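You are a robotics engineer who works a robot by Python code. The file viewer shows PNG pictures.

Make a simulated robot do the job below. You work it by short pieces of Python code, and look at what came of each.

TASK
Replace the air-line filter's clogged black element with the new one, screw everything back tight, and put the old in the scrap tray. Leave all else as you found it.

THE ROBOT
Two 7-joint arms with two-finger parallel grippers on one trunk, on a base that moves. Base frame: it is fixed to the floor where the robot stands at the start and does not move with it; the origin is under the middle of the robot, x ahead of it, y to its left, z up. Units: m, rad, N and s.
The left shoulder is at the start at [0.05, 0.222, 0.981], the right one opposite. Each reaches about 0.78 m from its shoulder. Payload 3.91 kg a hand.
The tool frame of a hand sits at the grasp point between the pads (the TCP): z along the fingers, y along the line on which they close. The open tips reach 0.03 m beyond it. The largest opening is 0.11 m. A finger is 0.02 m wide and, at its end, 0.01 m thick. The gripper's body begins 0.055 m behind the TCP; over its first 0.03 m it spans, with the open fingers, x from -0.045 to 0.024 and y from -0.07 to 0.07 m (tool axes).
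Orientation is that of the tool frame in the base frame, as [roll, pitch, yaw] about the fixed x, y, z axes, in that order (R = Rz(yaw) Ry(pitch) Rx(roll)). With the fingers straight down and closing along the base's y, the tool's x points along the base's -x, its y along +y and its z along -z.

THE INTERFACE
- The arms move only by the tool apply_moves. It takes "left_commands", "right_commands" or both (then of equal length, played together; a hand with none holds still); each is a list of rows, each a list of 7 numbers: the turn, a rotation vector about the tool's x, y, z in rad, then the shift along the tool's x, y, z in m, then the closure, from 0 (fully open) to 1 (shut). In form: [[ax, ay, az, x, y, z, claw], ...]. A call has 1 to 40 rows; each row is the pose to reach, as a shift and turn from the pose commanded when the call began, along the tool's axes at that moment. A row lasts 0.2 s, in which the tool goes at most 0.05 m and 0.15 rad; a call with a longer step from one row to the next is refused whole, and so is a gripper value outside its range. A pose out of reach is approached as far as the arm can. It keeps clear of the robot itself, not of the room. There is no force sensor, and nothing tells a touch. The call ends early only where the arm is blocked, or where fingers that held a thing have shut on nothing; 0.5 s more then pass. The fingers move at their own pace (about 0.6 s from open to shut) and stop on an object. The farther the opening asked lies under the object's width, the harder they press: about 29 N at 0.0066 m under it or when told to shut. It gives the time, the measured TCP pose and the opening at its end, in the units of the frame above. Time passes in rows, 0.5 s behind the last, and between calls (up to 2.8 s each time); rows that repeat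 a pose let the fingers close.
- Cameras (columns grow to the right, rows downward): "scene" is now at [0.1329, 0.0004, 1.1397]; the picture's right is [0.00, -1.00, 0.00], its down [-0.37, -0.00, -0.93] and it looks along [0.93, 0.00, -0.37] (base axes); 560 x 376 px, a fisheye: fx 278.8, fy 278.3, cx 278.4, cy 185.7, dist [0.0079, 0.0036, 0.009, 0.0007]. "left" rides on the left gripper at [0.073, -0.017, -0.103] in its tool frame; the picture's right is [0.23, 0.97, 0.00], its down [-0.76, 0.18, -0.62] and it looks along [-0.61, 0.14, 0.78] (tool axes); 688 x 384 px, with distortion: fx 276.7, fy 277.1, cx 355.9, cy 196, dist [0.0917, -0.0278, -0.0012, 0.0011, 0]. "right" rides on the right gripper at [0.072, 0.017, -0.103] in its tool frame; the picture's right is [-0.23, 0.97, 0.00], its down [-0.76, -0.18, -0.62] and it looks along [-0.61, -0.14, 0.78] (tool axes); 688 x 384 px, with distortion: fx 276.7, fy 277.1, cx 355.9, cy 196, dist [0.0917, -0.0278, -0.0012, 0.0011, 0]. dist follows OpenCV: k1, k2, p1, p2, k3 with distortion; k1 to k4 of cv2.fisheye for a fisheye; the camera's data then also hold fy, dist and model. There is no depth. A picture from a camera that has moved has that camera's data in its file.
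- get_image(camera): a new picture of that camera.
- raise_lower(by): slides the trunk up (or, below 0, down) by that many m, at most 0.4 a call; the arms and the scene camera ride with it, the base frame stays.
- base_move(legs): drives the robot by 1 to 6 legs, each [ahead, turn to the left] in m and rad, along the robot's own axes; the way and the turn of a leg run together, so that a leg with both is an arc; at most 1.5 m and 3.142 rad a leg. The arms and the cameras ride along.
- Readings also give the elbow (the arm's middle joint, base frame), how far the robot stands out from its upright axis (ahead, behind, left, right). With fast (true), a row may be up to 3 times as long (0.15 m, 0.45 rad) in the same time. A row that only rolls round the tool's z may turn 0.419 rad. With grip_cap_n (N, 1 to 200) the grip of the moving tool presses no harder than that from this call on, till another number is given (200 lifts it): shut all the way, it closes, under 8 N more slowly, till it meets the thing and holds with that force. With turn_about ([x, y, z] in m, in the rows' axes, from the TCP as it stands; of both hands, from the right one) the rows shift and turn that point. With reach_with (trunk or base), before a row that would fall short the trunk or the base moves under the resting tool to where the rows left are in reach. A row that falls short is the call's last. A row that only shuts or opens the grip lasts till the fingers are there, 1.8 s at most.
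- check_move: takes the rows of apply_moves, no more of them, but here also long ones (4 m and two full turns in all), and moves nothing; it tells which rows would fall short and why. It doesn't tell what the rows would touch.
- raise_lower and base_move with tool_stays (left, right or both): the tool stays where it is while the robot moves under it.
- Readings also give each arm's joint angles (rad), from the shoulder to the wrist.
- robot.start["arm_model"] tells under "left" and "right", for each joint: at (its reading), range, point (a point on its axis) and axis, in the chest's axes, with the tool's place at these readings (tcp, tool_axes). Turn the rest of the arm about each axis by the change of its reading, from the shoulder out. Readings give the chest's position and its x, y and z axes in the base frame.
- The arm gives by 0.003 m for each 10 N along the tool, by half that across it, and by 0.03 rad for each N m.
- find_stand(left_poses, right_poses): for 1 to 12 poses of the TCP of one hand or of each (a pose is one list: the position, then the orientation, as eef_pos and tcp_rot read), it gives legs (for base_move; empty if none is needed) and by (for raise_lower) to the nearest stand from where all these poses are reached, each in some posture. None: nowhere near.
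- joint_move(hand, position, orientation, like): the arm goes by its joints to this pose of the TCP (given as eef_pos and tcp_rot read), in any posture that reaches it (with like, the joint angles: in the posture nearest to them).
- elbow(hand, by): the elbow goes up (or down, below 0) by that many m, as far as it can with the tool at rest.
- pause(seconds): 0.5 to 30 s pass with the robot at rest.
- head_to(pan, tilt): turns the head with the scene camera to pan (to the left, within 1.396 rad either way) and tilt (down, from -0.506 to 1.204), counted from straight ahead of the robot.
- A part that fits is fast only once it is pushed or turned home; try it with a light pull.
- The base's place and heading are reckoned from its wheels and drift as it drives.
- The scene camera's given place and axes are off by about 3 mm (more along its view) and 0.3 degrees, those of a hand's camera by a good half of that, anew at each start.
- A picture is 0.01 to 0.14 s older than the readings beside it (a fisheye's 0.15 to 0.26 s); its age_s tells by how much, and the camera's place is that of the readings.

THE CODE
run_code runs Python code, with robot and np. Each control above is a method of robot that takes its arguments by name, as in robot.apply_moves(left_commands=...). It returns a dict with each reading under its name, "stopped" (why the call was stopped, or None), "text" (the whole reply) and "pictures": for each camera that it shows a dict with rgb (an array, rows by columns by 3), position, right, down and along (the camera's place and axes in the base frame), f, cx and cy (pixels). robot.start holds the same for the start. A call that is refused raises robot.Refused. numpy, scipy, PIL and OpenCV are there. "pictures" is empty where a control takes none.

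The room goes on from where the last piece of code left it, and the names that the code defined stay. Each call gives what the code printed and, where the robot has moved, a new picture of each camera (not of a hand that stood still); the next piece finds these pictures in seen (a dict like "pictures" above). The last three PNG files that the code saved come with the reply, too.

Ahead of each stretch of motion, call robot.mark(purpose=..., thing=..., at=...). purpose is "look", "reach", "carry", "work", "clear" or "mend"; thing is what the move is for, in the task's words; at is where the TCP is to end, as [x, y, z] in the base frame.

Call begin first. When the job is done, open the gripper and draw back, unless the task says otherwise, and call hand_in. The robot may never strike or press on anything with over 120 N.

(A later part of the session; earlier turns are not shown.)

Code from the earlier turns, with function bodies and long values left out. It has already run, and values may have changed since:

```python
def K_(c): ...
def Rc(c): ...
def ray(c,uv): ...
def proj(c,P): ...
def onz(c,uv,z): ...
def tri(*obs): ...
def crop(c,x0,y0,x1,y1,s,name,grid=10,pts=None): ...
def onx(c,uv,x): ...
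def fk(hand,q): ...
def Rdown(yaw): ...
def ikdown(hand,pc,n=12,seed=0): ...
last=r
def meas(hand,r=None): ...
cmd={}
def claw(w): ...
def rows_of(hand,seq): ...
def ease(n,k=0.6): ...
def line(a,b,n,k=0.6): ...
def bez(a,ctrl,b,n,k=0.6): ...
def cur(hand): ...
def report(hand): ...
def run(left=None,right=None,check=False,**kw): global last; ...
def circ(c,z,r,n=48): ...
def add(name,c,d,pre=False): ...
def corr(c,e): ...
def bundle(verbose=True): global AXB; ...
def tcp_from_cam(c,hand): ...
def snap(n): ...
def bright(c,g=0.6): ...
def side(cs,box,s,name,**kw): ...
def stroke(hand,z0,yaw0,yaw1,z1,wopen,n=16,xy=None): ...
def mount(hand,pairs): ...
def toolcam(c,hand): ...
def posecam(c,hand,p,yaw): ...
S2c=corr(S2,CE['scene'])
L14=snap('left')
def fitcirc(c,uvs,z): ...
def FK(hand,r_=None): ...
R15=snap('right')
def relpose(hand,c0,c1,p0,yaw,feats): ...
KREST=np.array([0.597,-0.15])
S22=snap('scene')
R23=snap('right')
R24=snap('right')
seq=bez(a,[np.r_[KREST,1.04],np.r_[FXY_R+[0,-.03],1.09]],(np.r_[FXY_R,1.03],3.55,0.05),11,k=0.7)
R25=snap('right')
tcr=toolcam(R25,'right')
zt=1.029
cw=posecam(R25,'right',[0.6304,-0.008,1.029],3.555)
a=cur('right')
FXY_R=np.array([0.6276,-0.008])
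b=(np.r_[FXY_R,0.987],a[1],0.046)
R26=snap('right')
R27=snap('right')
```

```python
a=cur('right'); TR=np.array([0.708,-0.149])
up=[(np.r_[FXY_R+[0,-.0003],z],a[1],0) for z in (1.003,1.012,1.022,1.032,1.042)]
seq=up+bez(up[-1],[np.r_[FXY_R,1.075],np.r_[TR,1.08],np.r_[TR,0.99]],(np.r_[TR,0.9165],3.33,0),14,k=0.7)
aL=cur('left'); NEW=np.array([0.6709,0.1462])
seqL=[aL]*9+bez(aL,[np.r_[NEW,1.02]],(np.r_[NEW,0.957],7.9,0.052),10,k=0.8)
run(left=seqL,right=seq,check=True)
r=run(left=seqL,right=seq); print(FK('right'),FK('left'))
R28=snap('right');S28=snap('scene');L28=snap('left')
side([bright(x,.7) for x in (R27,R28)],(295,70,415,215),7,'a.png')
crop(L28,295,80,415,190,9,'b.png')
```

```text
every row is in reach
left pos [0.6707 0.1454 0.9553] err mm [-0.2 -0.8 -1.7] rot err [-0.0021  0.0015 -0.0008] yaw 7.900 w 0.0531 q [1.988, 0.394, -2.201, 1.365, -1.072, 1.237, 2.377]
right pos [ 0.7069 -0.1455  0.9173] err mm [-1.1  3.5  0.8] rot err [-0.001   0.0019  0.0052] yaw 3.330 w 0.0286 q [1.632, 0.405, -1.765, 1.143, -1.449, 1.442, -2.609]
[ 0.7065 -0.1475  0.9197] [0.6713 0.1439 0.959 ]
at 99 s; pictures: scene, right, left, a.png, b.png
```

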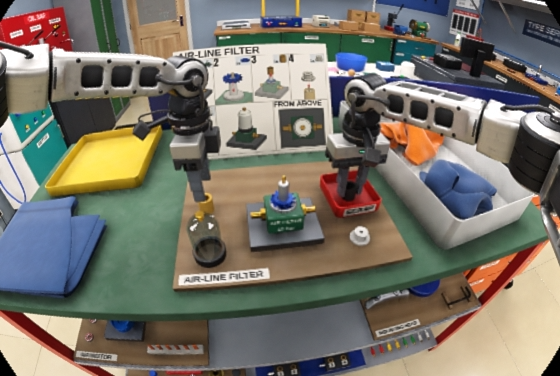

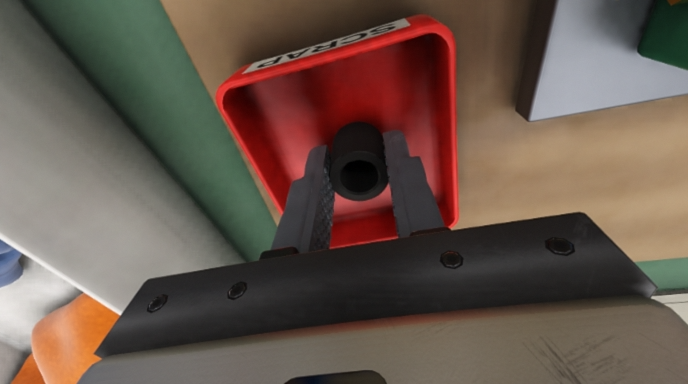

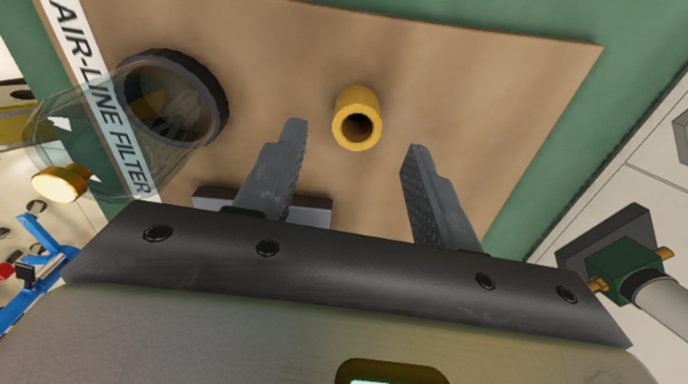

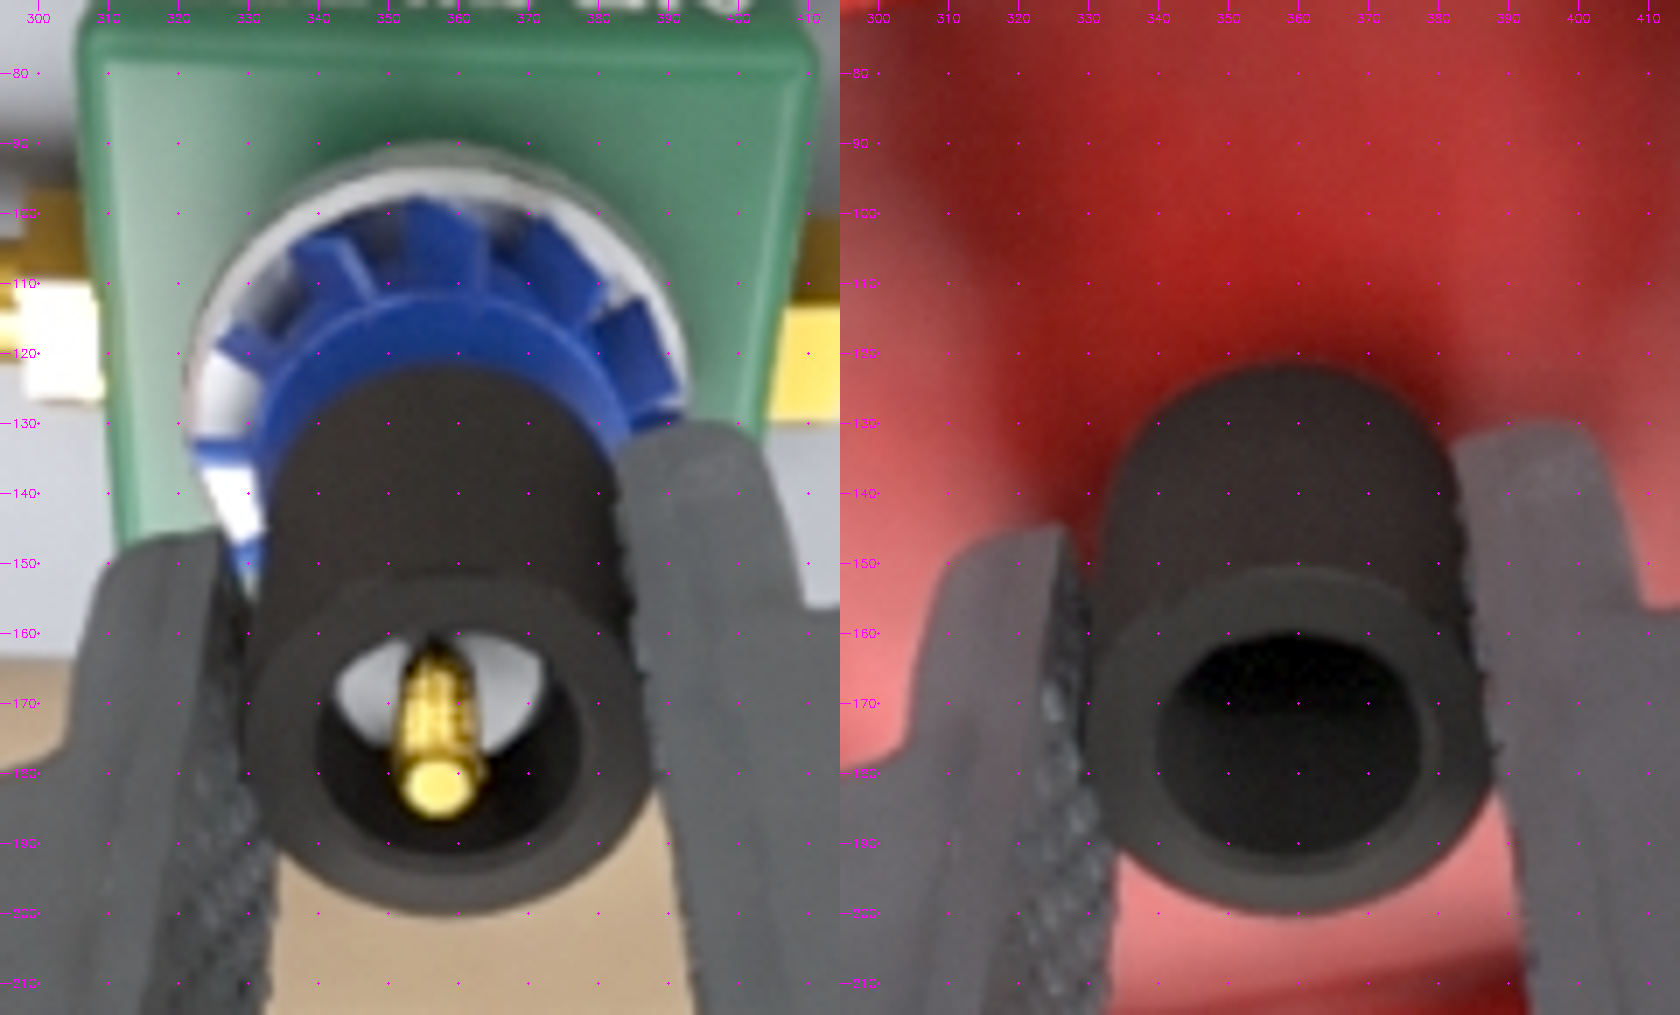

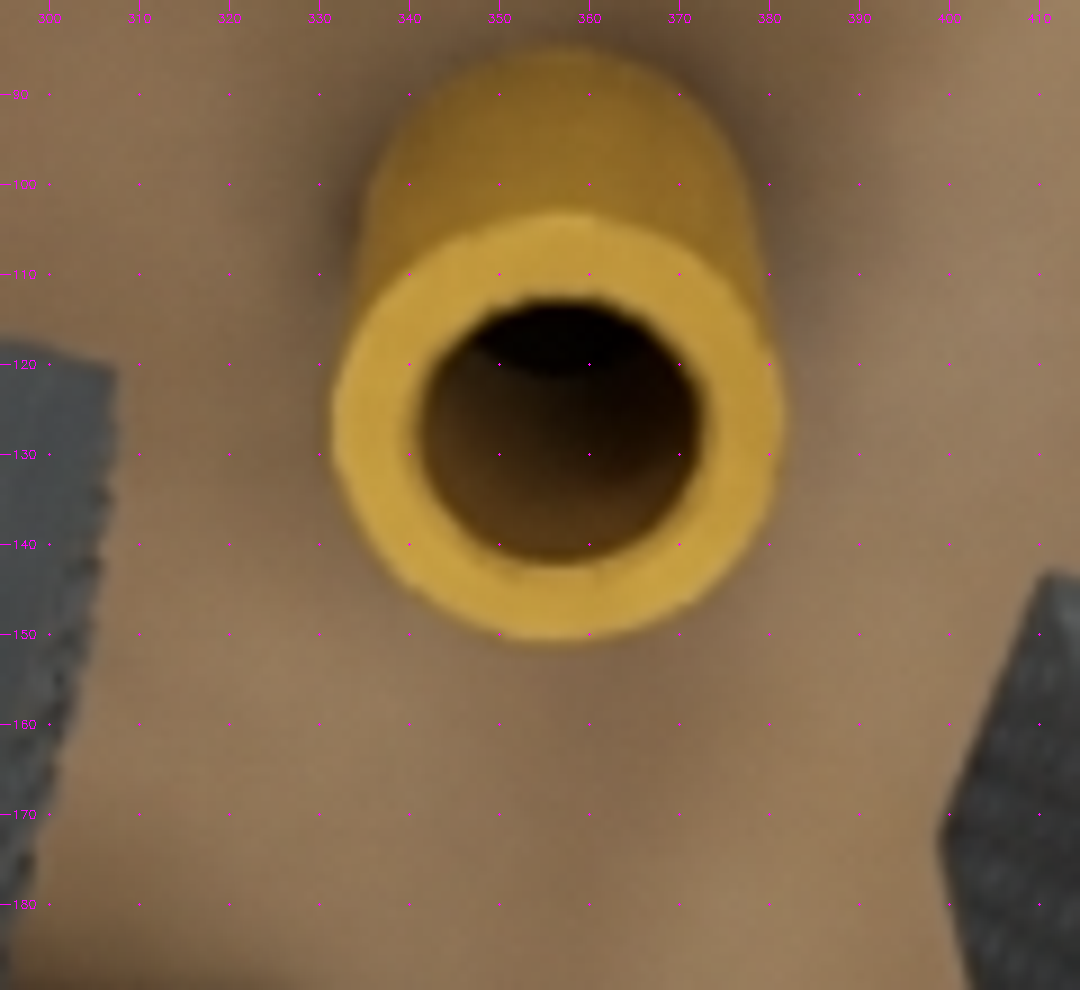

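```python
tcl=toolcam(L28,'left')
for zt in (0.048,0.050,0.052,0.054): print(zt,fitcirc(tcl,[(331.2,126.5),(356.8,102.9),(381.7,126),(356,151)],zt),'bottom near',onz(tcl,(356.8,84.3),zt+0.032))
tcr=toolcam(R28,'right')
for zt in (0.007,0.009,0.011): print(zt,fitcirc(tcr,[(329,175),(358.5,150.3),(358.5,200.5),(388,176)],zt),'bottom near',onz(tcr,(358.5,121),zt+0.032))
print(last['text'])
```

```text
0.048 (array([ 0.0032, -0.0006]), np.float64(0.01467209336356274)) bottom near [ 0.0175 -0.0037  0.08  ]
0.05 (array([ 0.0023, -0.0004]), np.float64(0.014866773534647668)) bottom near [ 0.0169 -0.0035  0.082 ]
0.052 (array([ 0.0014, -0.0002]), np.float64(0.015061453705732608)) bottom near [ 0.0163 -0.0034  0.084 ]
0.054 (array([0.0005, 0.0001]), np.float64(0.015256133876817547)) bottom near [ 0.0157 -0.0032  0.086 ]
0.007 (array([0.0007, 0.0002]), np.float64(0.014342947484182744)) bottom near [0.0145 0.0036 0.039 ]
0.009 (array([-0.0007, -0.0001]), np.float64(0.014604139890387679)) bottom near [0.0137 0.0035 0.041 ]
0.011 (array([-0.002 , -0.0004]), np.float64(0.014865332296592612)) bottom near [0.0128 0.0033 0.043 ]
time: 98.9
left_eef_pos: [0.6707, 0.1454, 0.9553]
left_tcp_rot: [-3.14, 0.002, 1.616]
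left_grip_width: 0.0531
left_joint angles: [1.988, 0.394, -2.201, 1.365, -1.072, 1.237, 2.377]
left_elbow: [0.4603, 0.3241, 1.2302]
right_eef_pos: [0.7069, -0.1455, 0.9173]
right_tcp_rot: [-3.141, -0.002, -2.948]
right_grip_width: 0.0286
right_joint angles: [1.632, 0.405, -1.765, 1.143, -1.449, 1.442, -2.609]
right_elbow: [0.48, -0.3235, 1.1437]
left joints allow a turn about the tool's z of: [5.411, -0.698]
right joints allow a turn about the tool's z of: [5.585, -0.349]
trunk travel left (down, up): [-0.373, 0.109]
robot x, y, heading: [0.1474, 0.0013, -0.003]
stands out: [0.606, 0.293, 0.396, 0.39]
chest position: [0.1495, 0.0005, 1.1285]
chest axes: [[1.0, 0.0006, 0.0002], [-0.0006, 1.0, 0.0], [-0.0002, 0.0, 1.0]]
head pan, tilt: [0.0, 0.682]
at 99 s; pictures: none, as the robot has not moved
```

```python
robot.mark(purpose='clear',thing="clogged black element",at=[0.708,-0.149,0.965])
a=cur('right')
r=run(right=[(a[0],a[1],0.046)]+line((a[0],a[1],0.046),(np.r_[TR,0.965],a[1],0.046),3,k=0.5))
R29=snap('right')
robot.mark(purpose='reach',thing="new element",at=[0.671,0.147,0.913])
a=cur('right')
seqR=bez(a,[np.r_[KREST+[0.03,0],0.98]],(np.r_[KREST+[-.001,-.001],0.945],3.55,0.046),6,k=0.7)
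aL=cur('left'); b=(np.array([0.6708,0.1475,0.914]),aL[1],0.048)
r=run(left=line(aL,b,6)+[(b[0],b[1],0)],right=seqR); print(FK('right'),FK('left'))
R30=snap('right');S30=snap('scene');L30=snap('left')
crop(L30,295,100,415,215,9,'b.png')
crop(R30,295,80,415,190,9,'a.png')
```

```text
right pos [ 0.7061 -0.1468  0.965 ] err mm [-1.9  2.2  0. ] rot err [-0.0006 -0.0001  0.0052] yaw 3.330 w 0.0467 q [1.71, 0.412, -1.728, 1.15, -1.414, 1.531, -2.609]
left pos [0.6727 0.1486 0.9134] err mm [ 1.9  1.1 -0.6] rot err [-0.0021  0.0025  0.0042] yaw 7.900 w 0.029 q [1.88, 0.408, -2.182, 1.361, -1.161, 1.182, 2.4]
right pos [ 0.5951 -0.1489  0.9457] err mm [-0.9  2.1  0.7] rot err [ 0.0005  0.0002 -0.0038] yaw 3.550 w 0.0467 q [1.71, 0.674, -1.737, 1.763, -1.478, 1.475, -2.47]
[ 0.5949 -0.1502  0.9458] [0.6719 0.1477 0.9135]
at 103 s; pictures: scene, right, left, b.png, a.png
```

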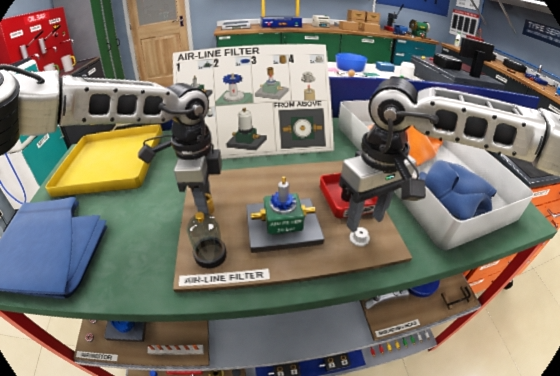

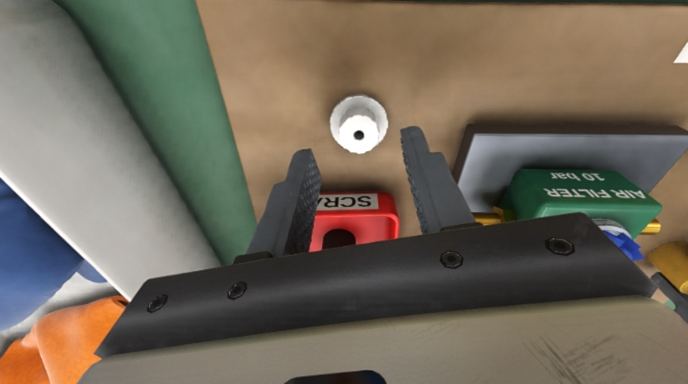

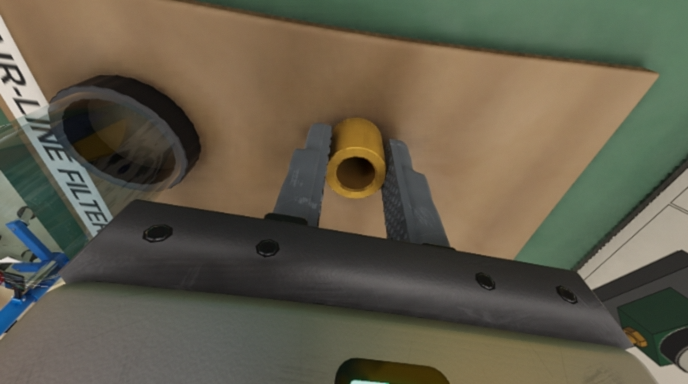

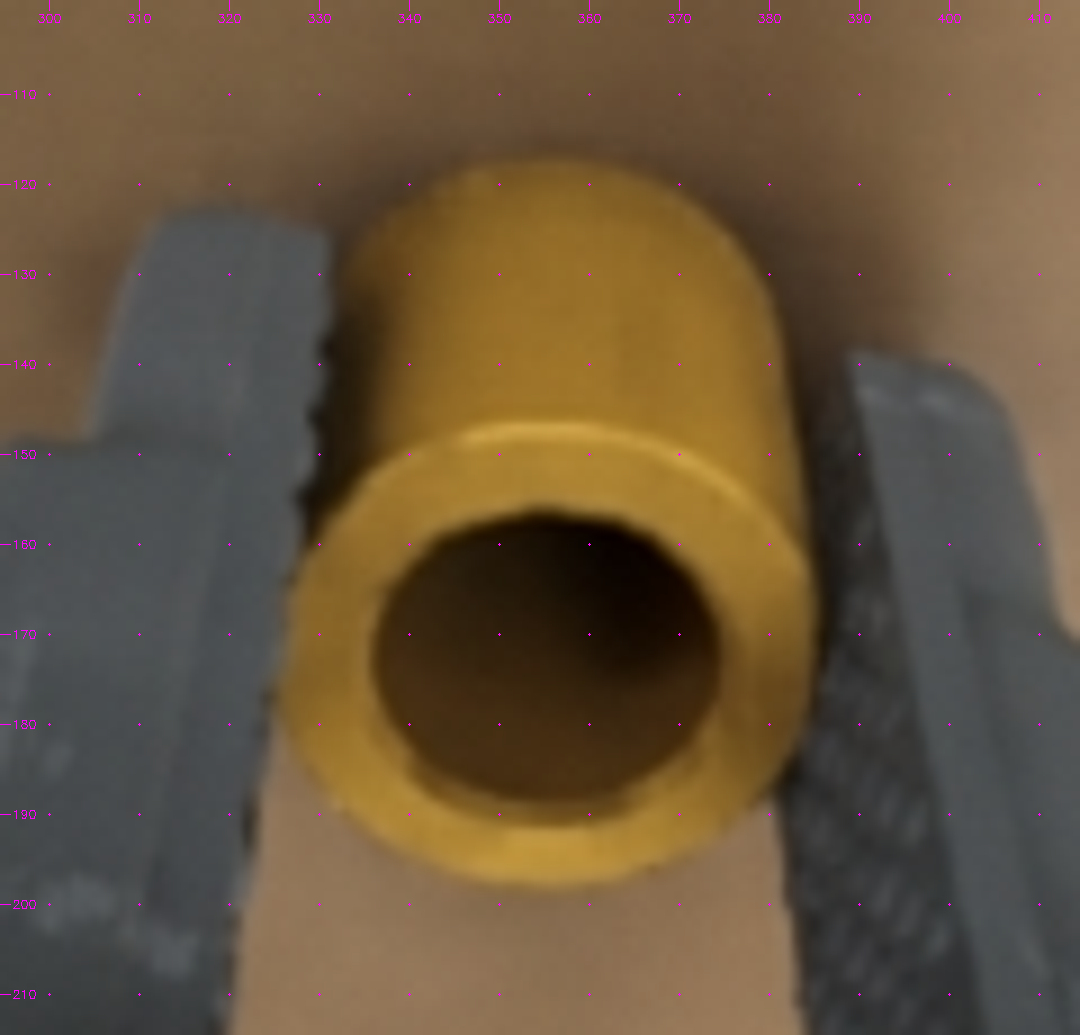

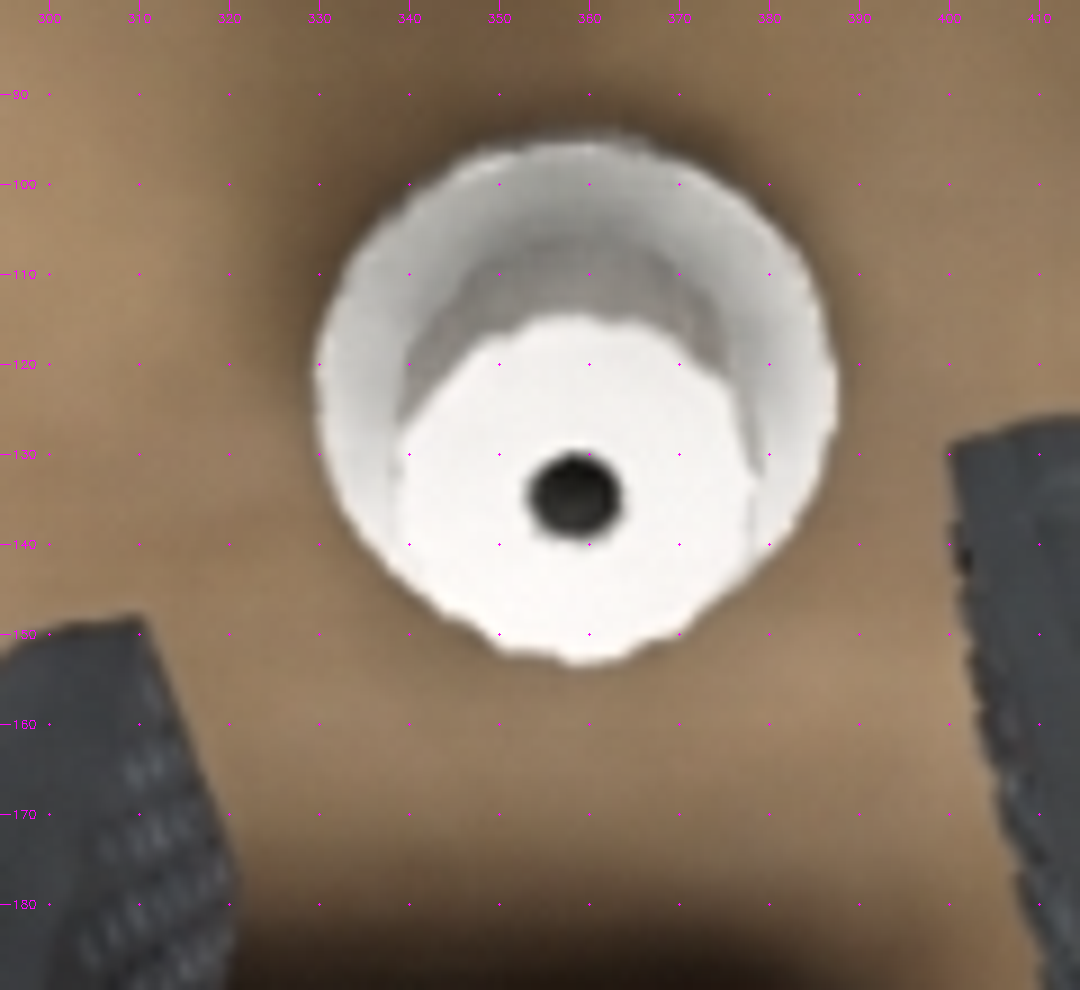

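```python
def t2b(hand,v): return (Rdown(cmd[hand]['yaw'])@np.r_[v[:2],0])[:2]
o=onz(toolcam(R30,'right'),(358.4,134.7),0.055); print(o,t2b('right',o))
tcl=toolcam(L30,'left')
for zt in (0.008,0.010): print(zt,fitcirc(tcl,[(325.3,173),(355.5,146.3),(355.5,198),(385.3,171)],zt),'bottom near',onz(tcl,(356,117),zt+0.032))
a=cur('right'); KP=a[0][:2]+t2b('right',o); b=(np.r_[KP,0.945-0.0368],a[1],0.042)
robot.mark(purpose='reach',thing="element's retaining knob",at=[float(x) for x in b[0]])
r=run(right=line(a,b,4)+[(b[0],b[1],0)]); R31=snap('right')
robot.mark(purpose='carry',thing="new element",at=[0.628,-0.0075,0.987])
aL=cur('left'); FXY_L=np.array([0.6275,-0.0078])
seqL=bez(aL,[np.r_[aL[0][:2],1.03],np.r_[aL[0][:2],1.06],np.r_[FXY_L,1.10]],(np.r_[FXY_L,1.04],7.9,0),15,k=0.8)
seqR=bez(cur('right'),[np.r_[KP,0.97]],(np.array([0.597,-0.20,1.03]),3.55,0),8,k=0.8)
for s in seqL[-7:]: print(s[0])
r=run(left=seqL,right=seqR); print(FK('right'),FK('left'))
R32=snap('right');S32=snap('scene');L32=snap('left')
crop(L32,255,0,455,200,6,'b.png')
side([R15,R31,R32],(310,100,405,195),6,'a.png')
crop(S32,250,130,320,230,10,'c.png')
```

```text
[-0.0008  0.0002  0.055 ] [0.0007 0.0006]
0.008 (array([-0.0015, -0.0001]), np.float64(0.014616305872140377)) bottom near [ 0.0131 -0.0032  0.04  ]
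0.01 (array([-0.0028,  0.0002]), np.float64(0.014880304349029615)) bottom near [ 0.0123 -0.003   0.042 ]
right pos [ 0.5952 -0.1482  0.9076] err mm [-1.5  2.2 -0.6] rot err [ 0.0009 -0.0007  0.0052] yaw 3.550 w 0.0247 q [1.639, 0.665, -1.77, 1.756, -1.548, 1.407, -2.47]
[0.6506 0.0751 1.0624]
[0.6439 0.0511 1.0677]
[0.6378 0.029  1.0683]
[0.6326 0.0104 1.0644]
[ 0.6291 -0.0021  1.056 ]
[ 0.6277 -0.0071  1.0462]
[ 0.6275 -0.0078  1.04  ]
left pos [ 0.63   -0.006   1.0383] err mm [ 2.5  1.8 -1.7] rot err [-0.0002  0.0036  0.0022] yaw 7.900 w 0.029 q [2.059, 0.077, -1.995, 1.25, -0.977, 1.407, 2.634]
right pos [ 0.5955 -0.1988  1.0289] err mm [-1.5  1.2 -1.1] rot err [ 0.0009 -0.0007  0.0052] yaw 3.550 w 0.0247 q [1.854, 0.798, -1.658, 1.749, -1.356, 1.651, -2.602]
[ 0.5945 -0.1997  1.0289] [ 0.6294 -0.0074  1.037 ]
at 108 s; pictures: scene, right, left, b.png, a.png, c.png
```

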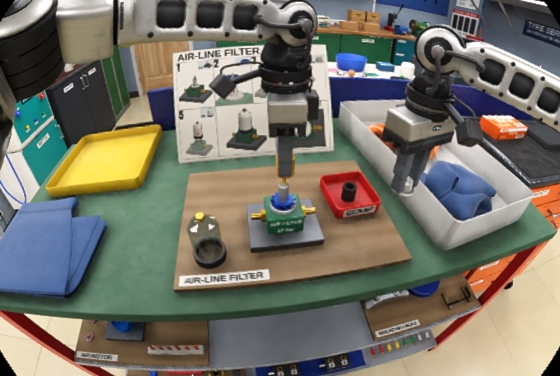

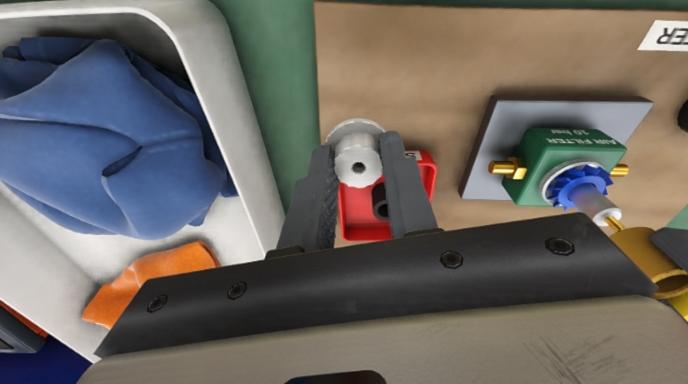

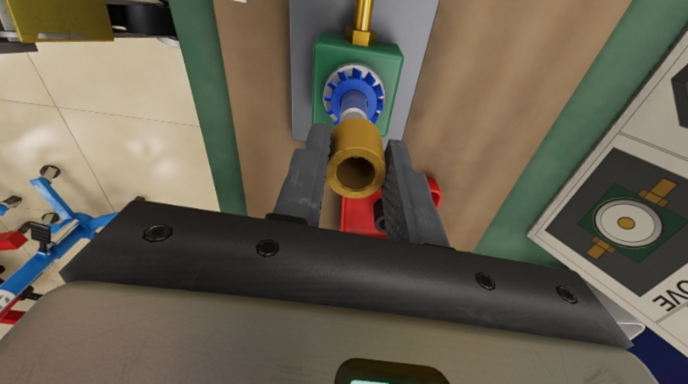

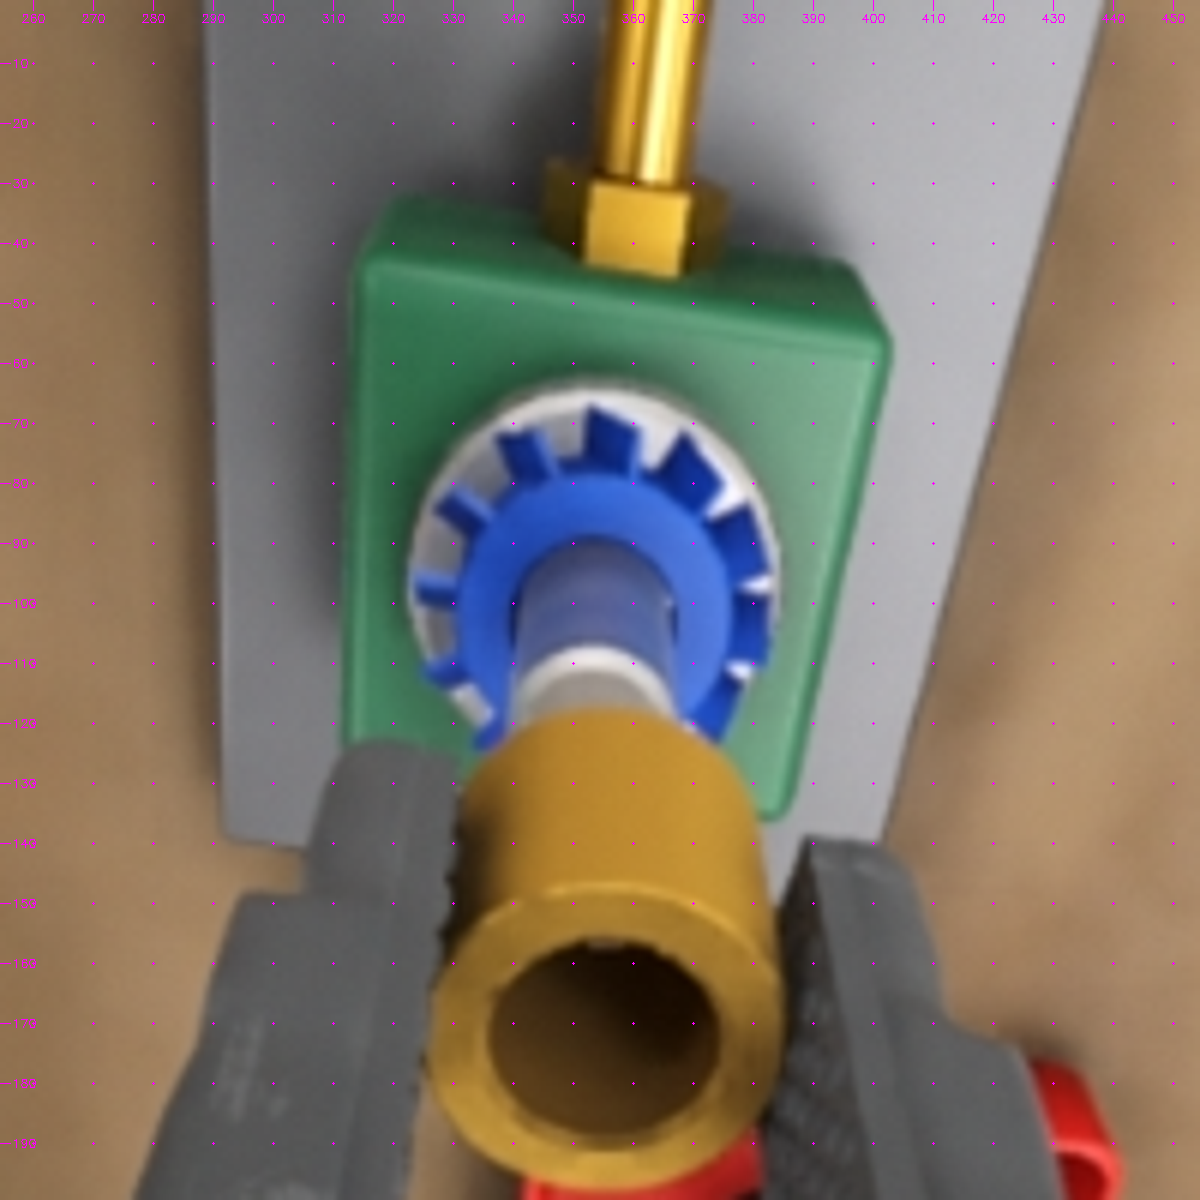

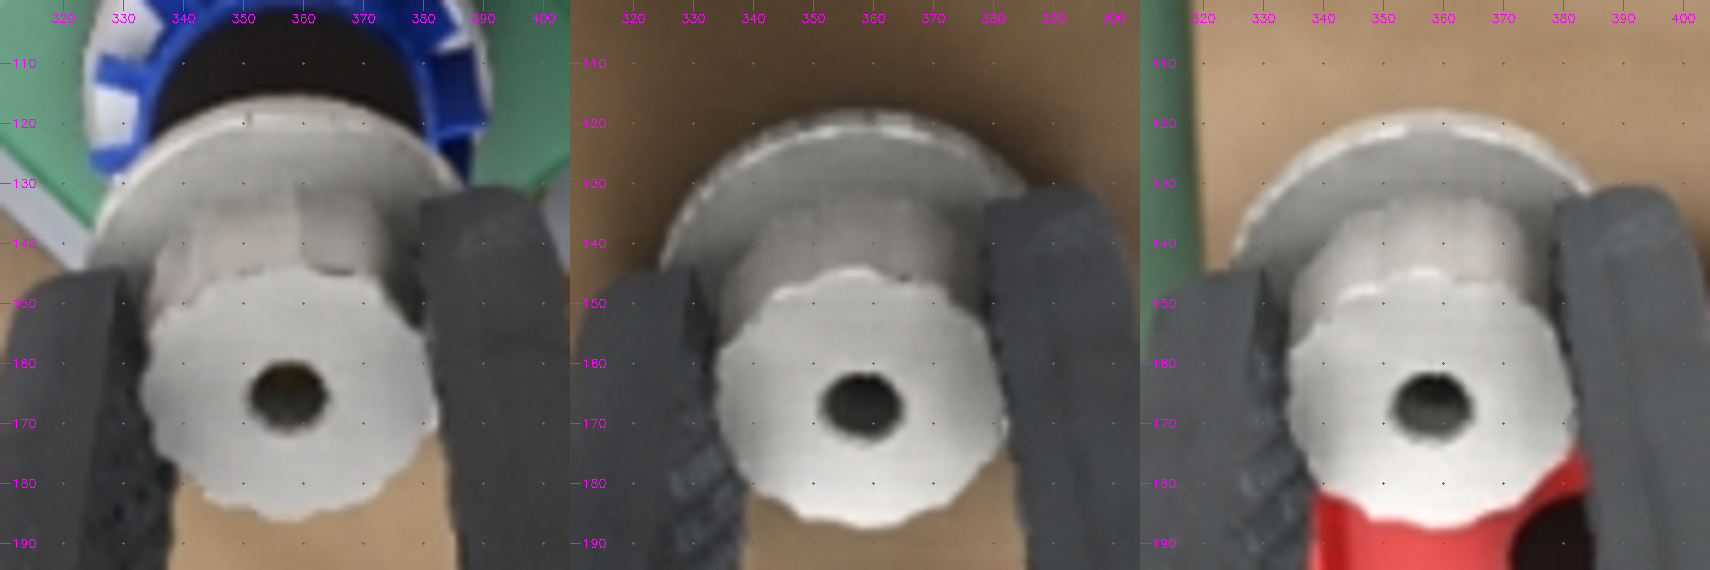

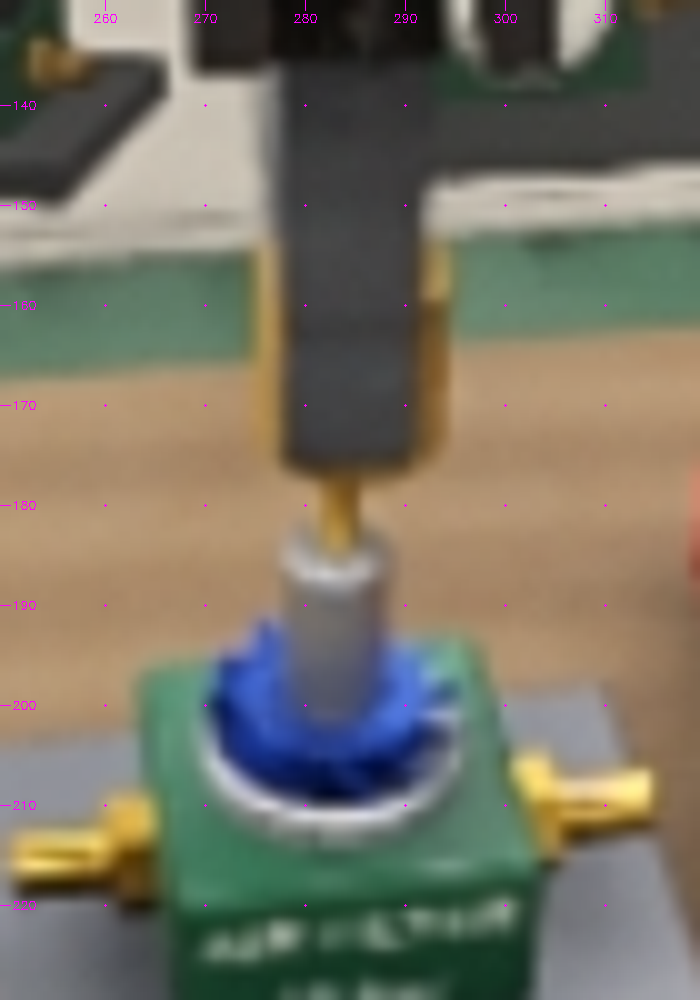

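```python
tcl=toolcam(L32,'left'); Z=1.038
print('boss',fitcirc(tcl,[(322.3,95),(353.5,64),(384.7,95),(331,73.5),(376,73.8)],Z-0.937))
print('defl',fitcirc(tcl,[(330.7,100),(353.5,78.3),(376.5,100)],Z-0.946))
print('stem',fitcirc(tcl,[(340,120),(353.5,107),(367,120)],Z-0.976))
print('el top',fitcirc(tcl,[(325.3,173),(355.5,146.3),(355.5,198),(385.3,171)],0.008))
print('plate',[onz(tcl,uv,Z-0.888) for uv in [(291,139)]])
print(onx(S2c,(284.65,168),0.63)-onx(S2c,(283.2,188),0.628))
crop(R32,520,140,688,320,7,'a.png')
```

```text
boss (array([ 0.0012, -0.0023]), np.float64(0.02267160998627843))
defl (array([ 0.0014, -0.0022]), np.float64(0.01612502693900741))
stem (array([ 0.0016, -0.0021]), np.float64(0.008390174505820839))
el top (array([-0.0015, -0.0001]), np.float64(0.014616305872140377))
plate [array([-0.069 , -0.0505,  0.15  ])]
[ 0.002  -0.0018  0.0392]
at 108 s; pictures: a.png
```

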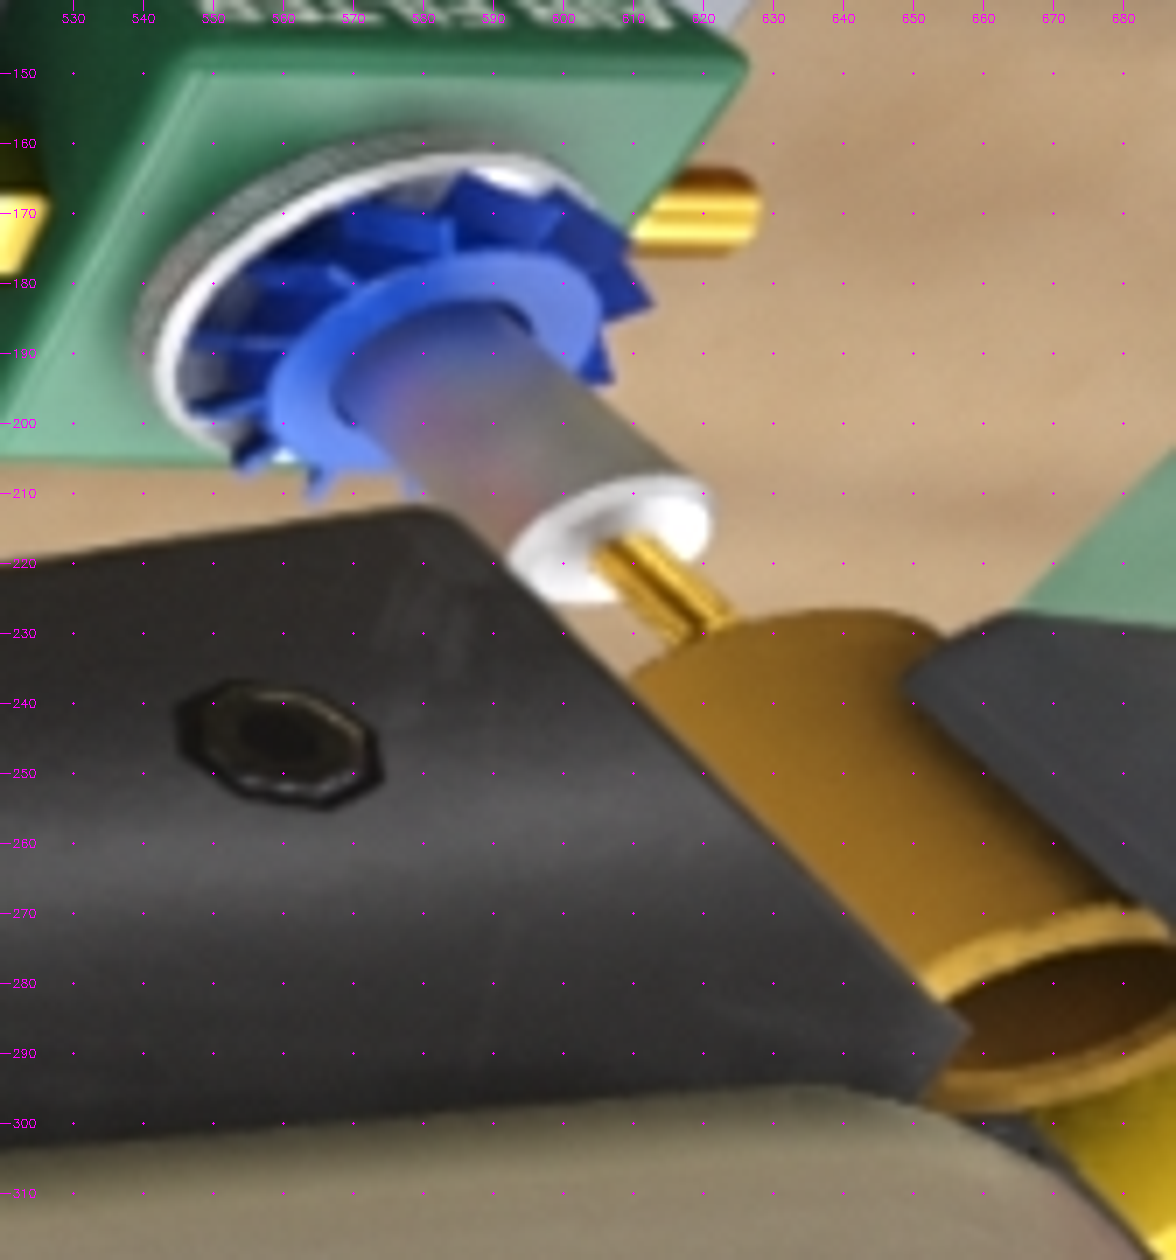

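```python
FXY_L=np.array([0.6252,-0.0057]); y=cmd['left']['yaw']
r=run(left=[(np.r_[FXY_L,z],y,0) for z in (1.035,1.027,1.021,1.017,1.013)]); print(FK('left'))
L33=snap('left');S33=snap('scene');R33=snap('right')
crop(L33,295,50,415,205,7,'b.png')
crop(S33,250,130,320,230,10,'c.png')
crop(R33,520,140,688,320,6,'a.png')
```

```text
left pos [ 0.6276 -0.0051  1.0115] err mm [ 2.4  0.6 -1.5] rot err [-0.0019 -0.0017  0.0042] yaw 7.900 w 0.029 q [2.03, 0.089, -2.019, 1.304, -1.011, 1.342, 2.663]
[ 0.627  -0.0061  1.0116]
at 109 s; pictures: scene, left, b.png, c.png, a.png
```

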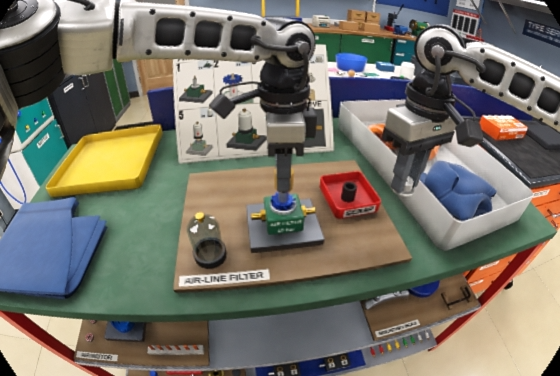

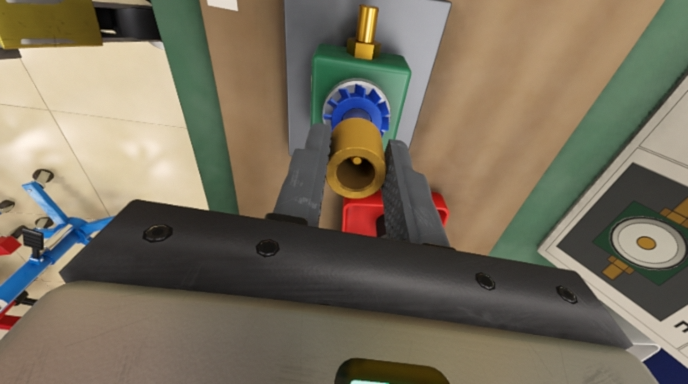

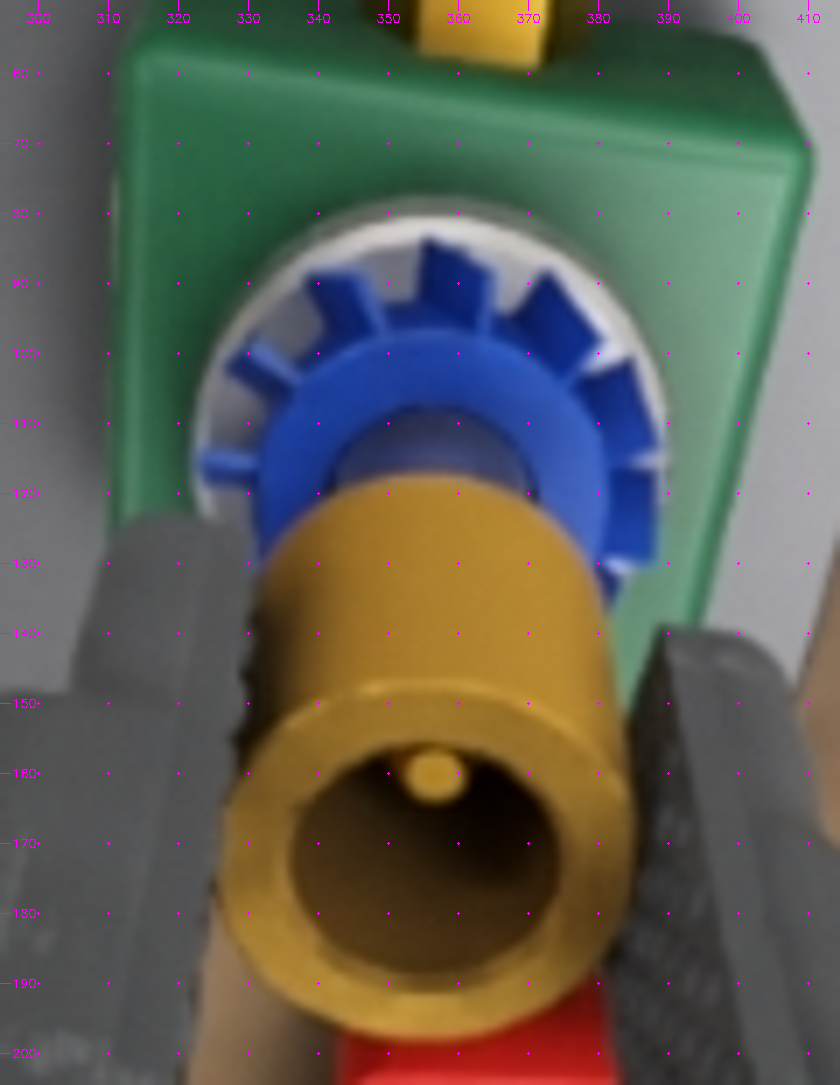

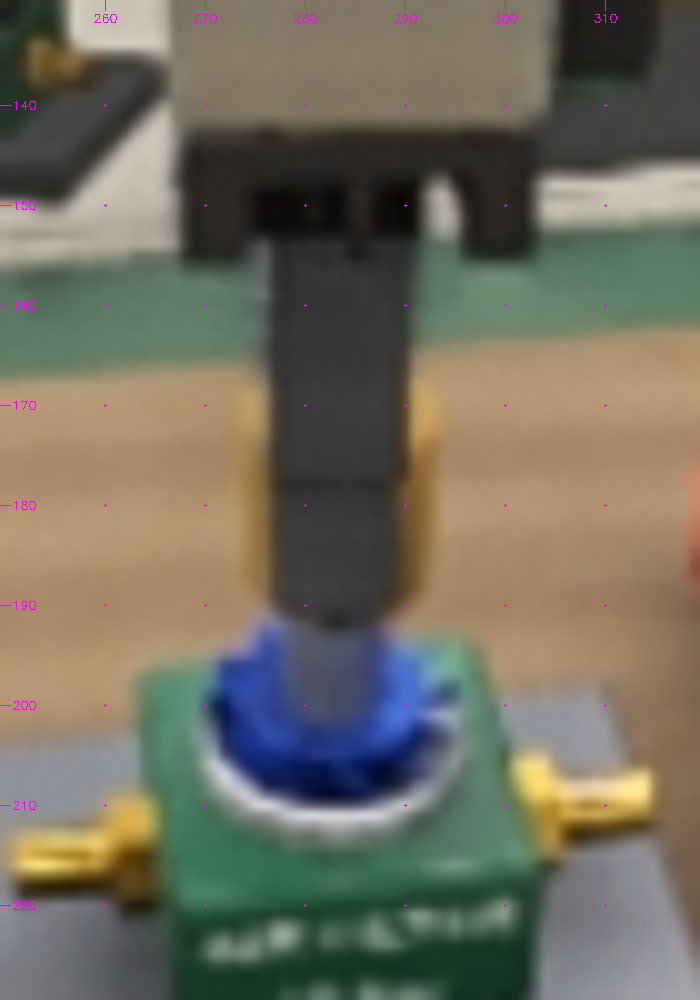

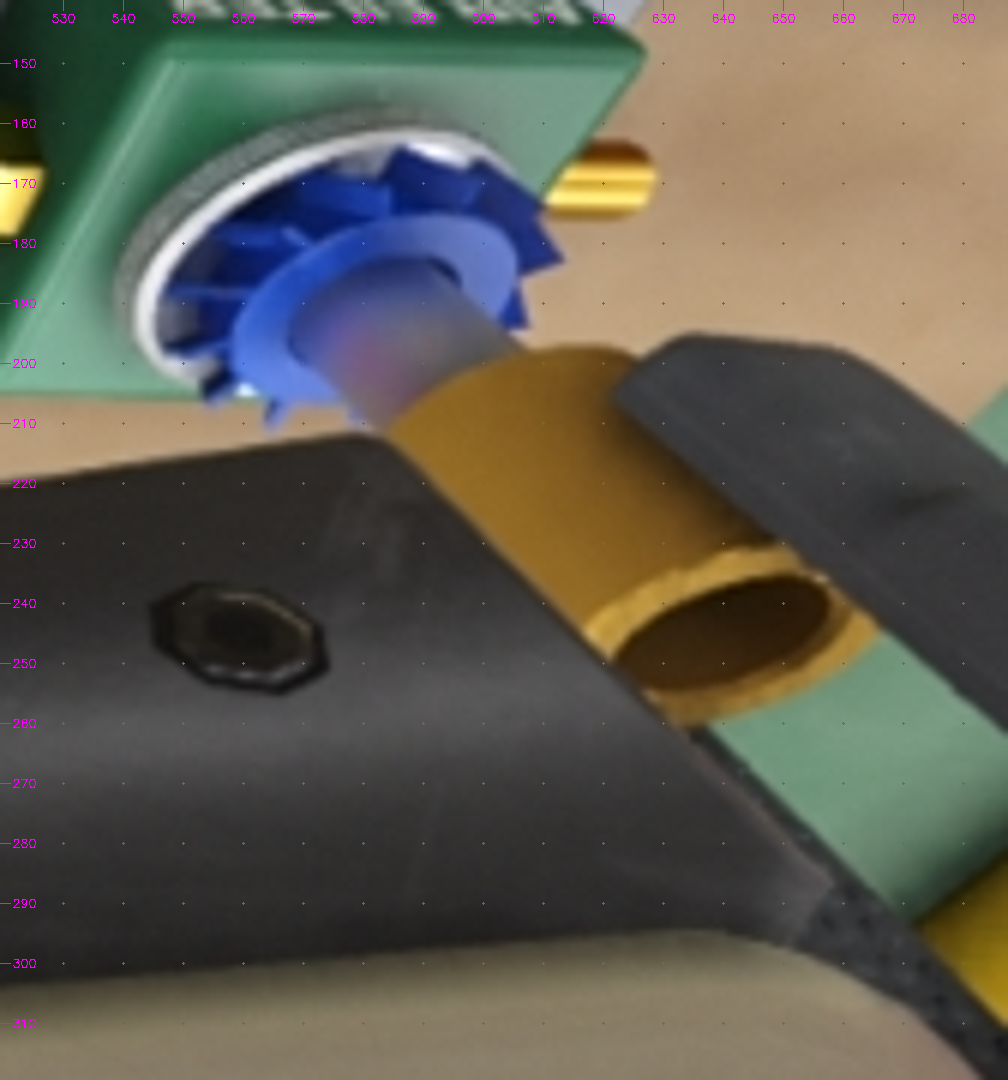

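```python
a=cur('left')
r=run(left=line(a,(np.r_[FXY_L+[.0002,0],0.9862],a[1],0),4,k=0.7)); print(FK('left'))
L34=snap('left');R34=snap('right')
robot.mark(purpose='clear',thing="new element",at=[0.628,-0.006,1.04])
a=cur('left')
r=run(left=[(a[0],a[1],0.05)]+line((a[0],a[1],0.05),(np.r_[a[0][:2],1.04],a[1],0.055),3,k=0.5)); print(FK('left'))
L35=snap('left');R35=snap('right');S35=snap('scene')
side([L34,L35],(295,50,415,205),7,'b.png')
side([R34,R35],(520,140,660,260),6,'a.png')
side([S22,S35],(255,160,315,225),10,'c.png')
```

```text
left pos [ 0.6277 -0.0044  0.9858] err mm [ 2.3  1.3 -0.4] rot err [-0.0039 -0.0018  0.0042] yaw 7.900 w 0.029 q [1.991, 0.087, -2.044, 1.325, -1.04, 1.29, 2.679]
[ 0.6266 -0.006   0.9855]
left pos [ 0.626  -0.005   1.0365] err mm [ 0.6  0.7 -3.5] rot err [-0.0019 -0.0017  0.0042] yaw 7.900 w 0.0542 q [2.066, 0.094, -1.991, 1.286, -0.986, 1.395, 2.653]
[ 0.6254 -0.0055  1.037 ]
at 112 s; pictures: scene, left, b.png, a.png, c.png
```

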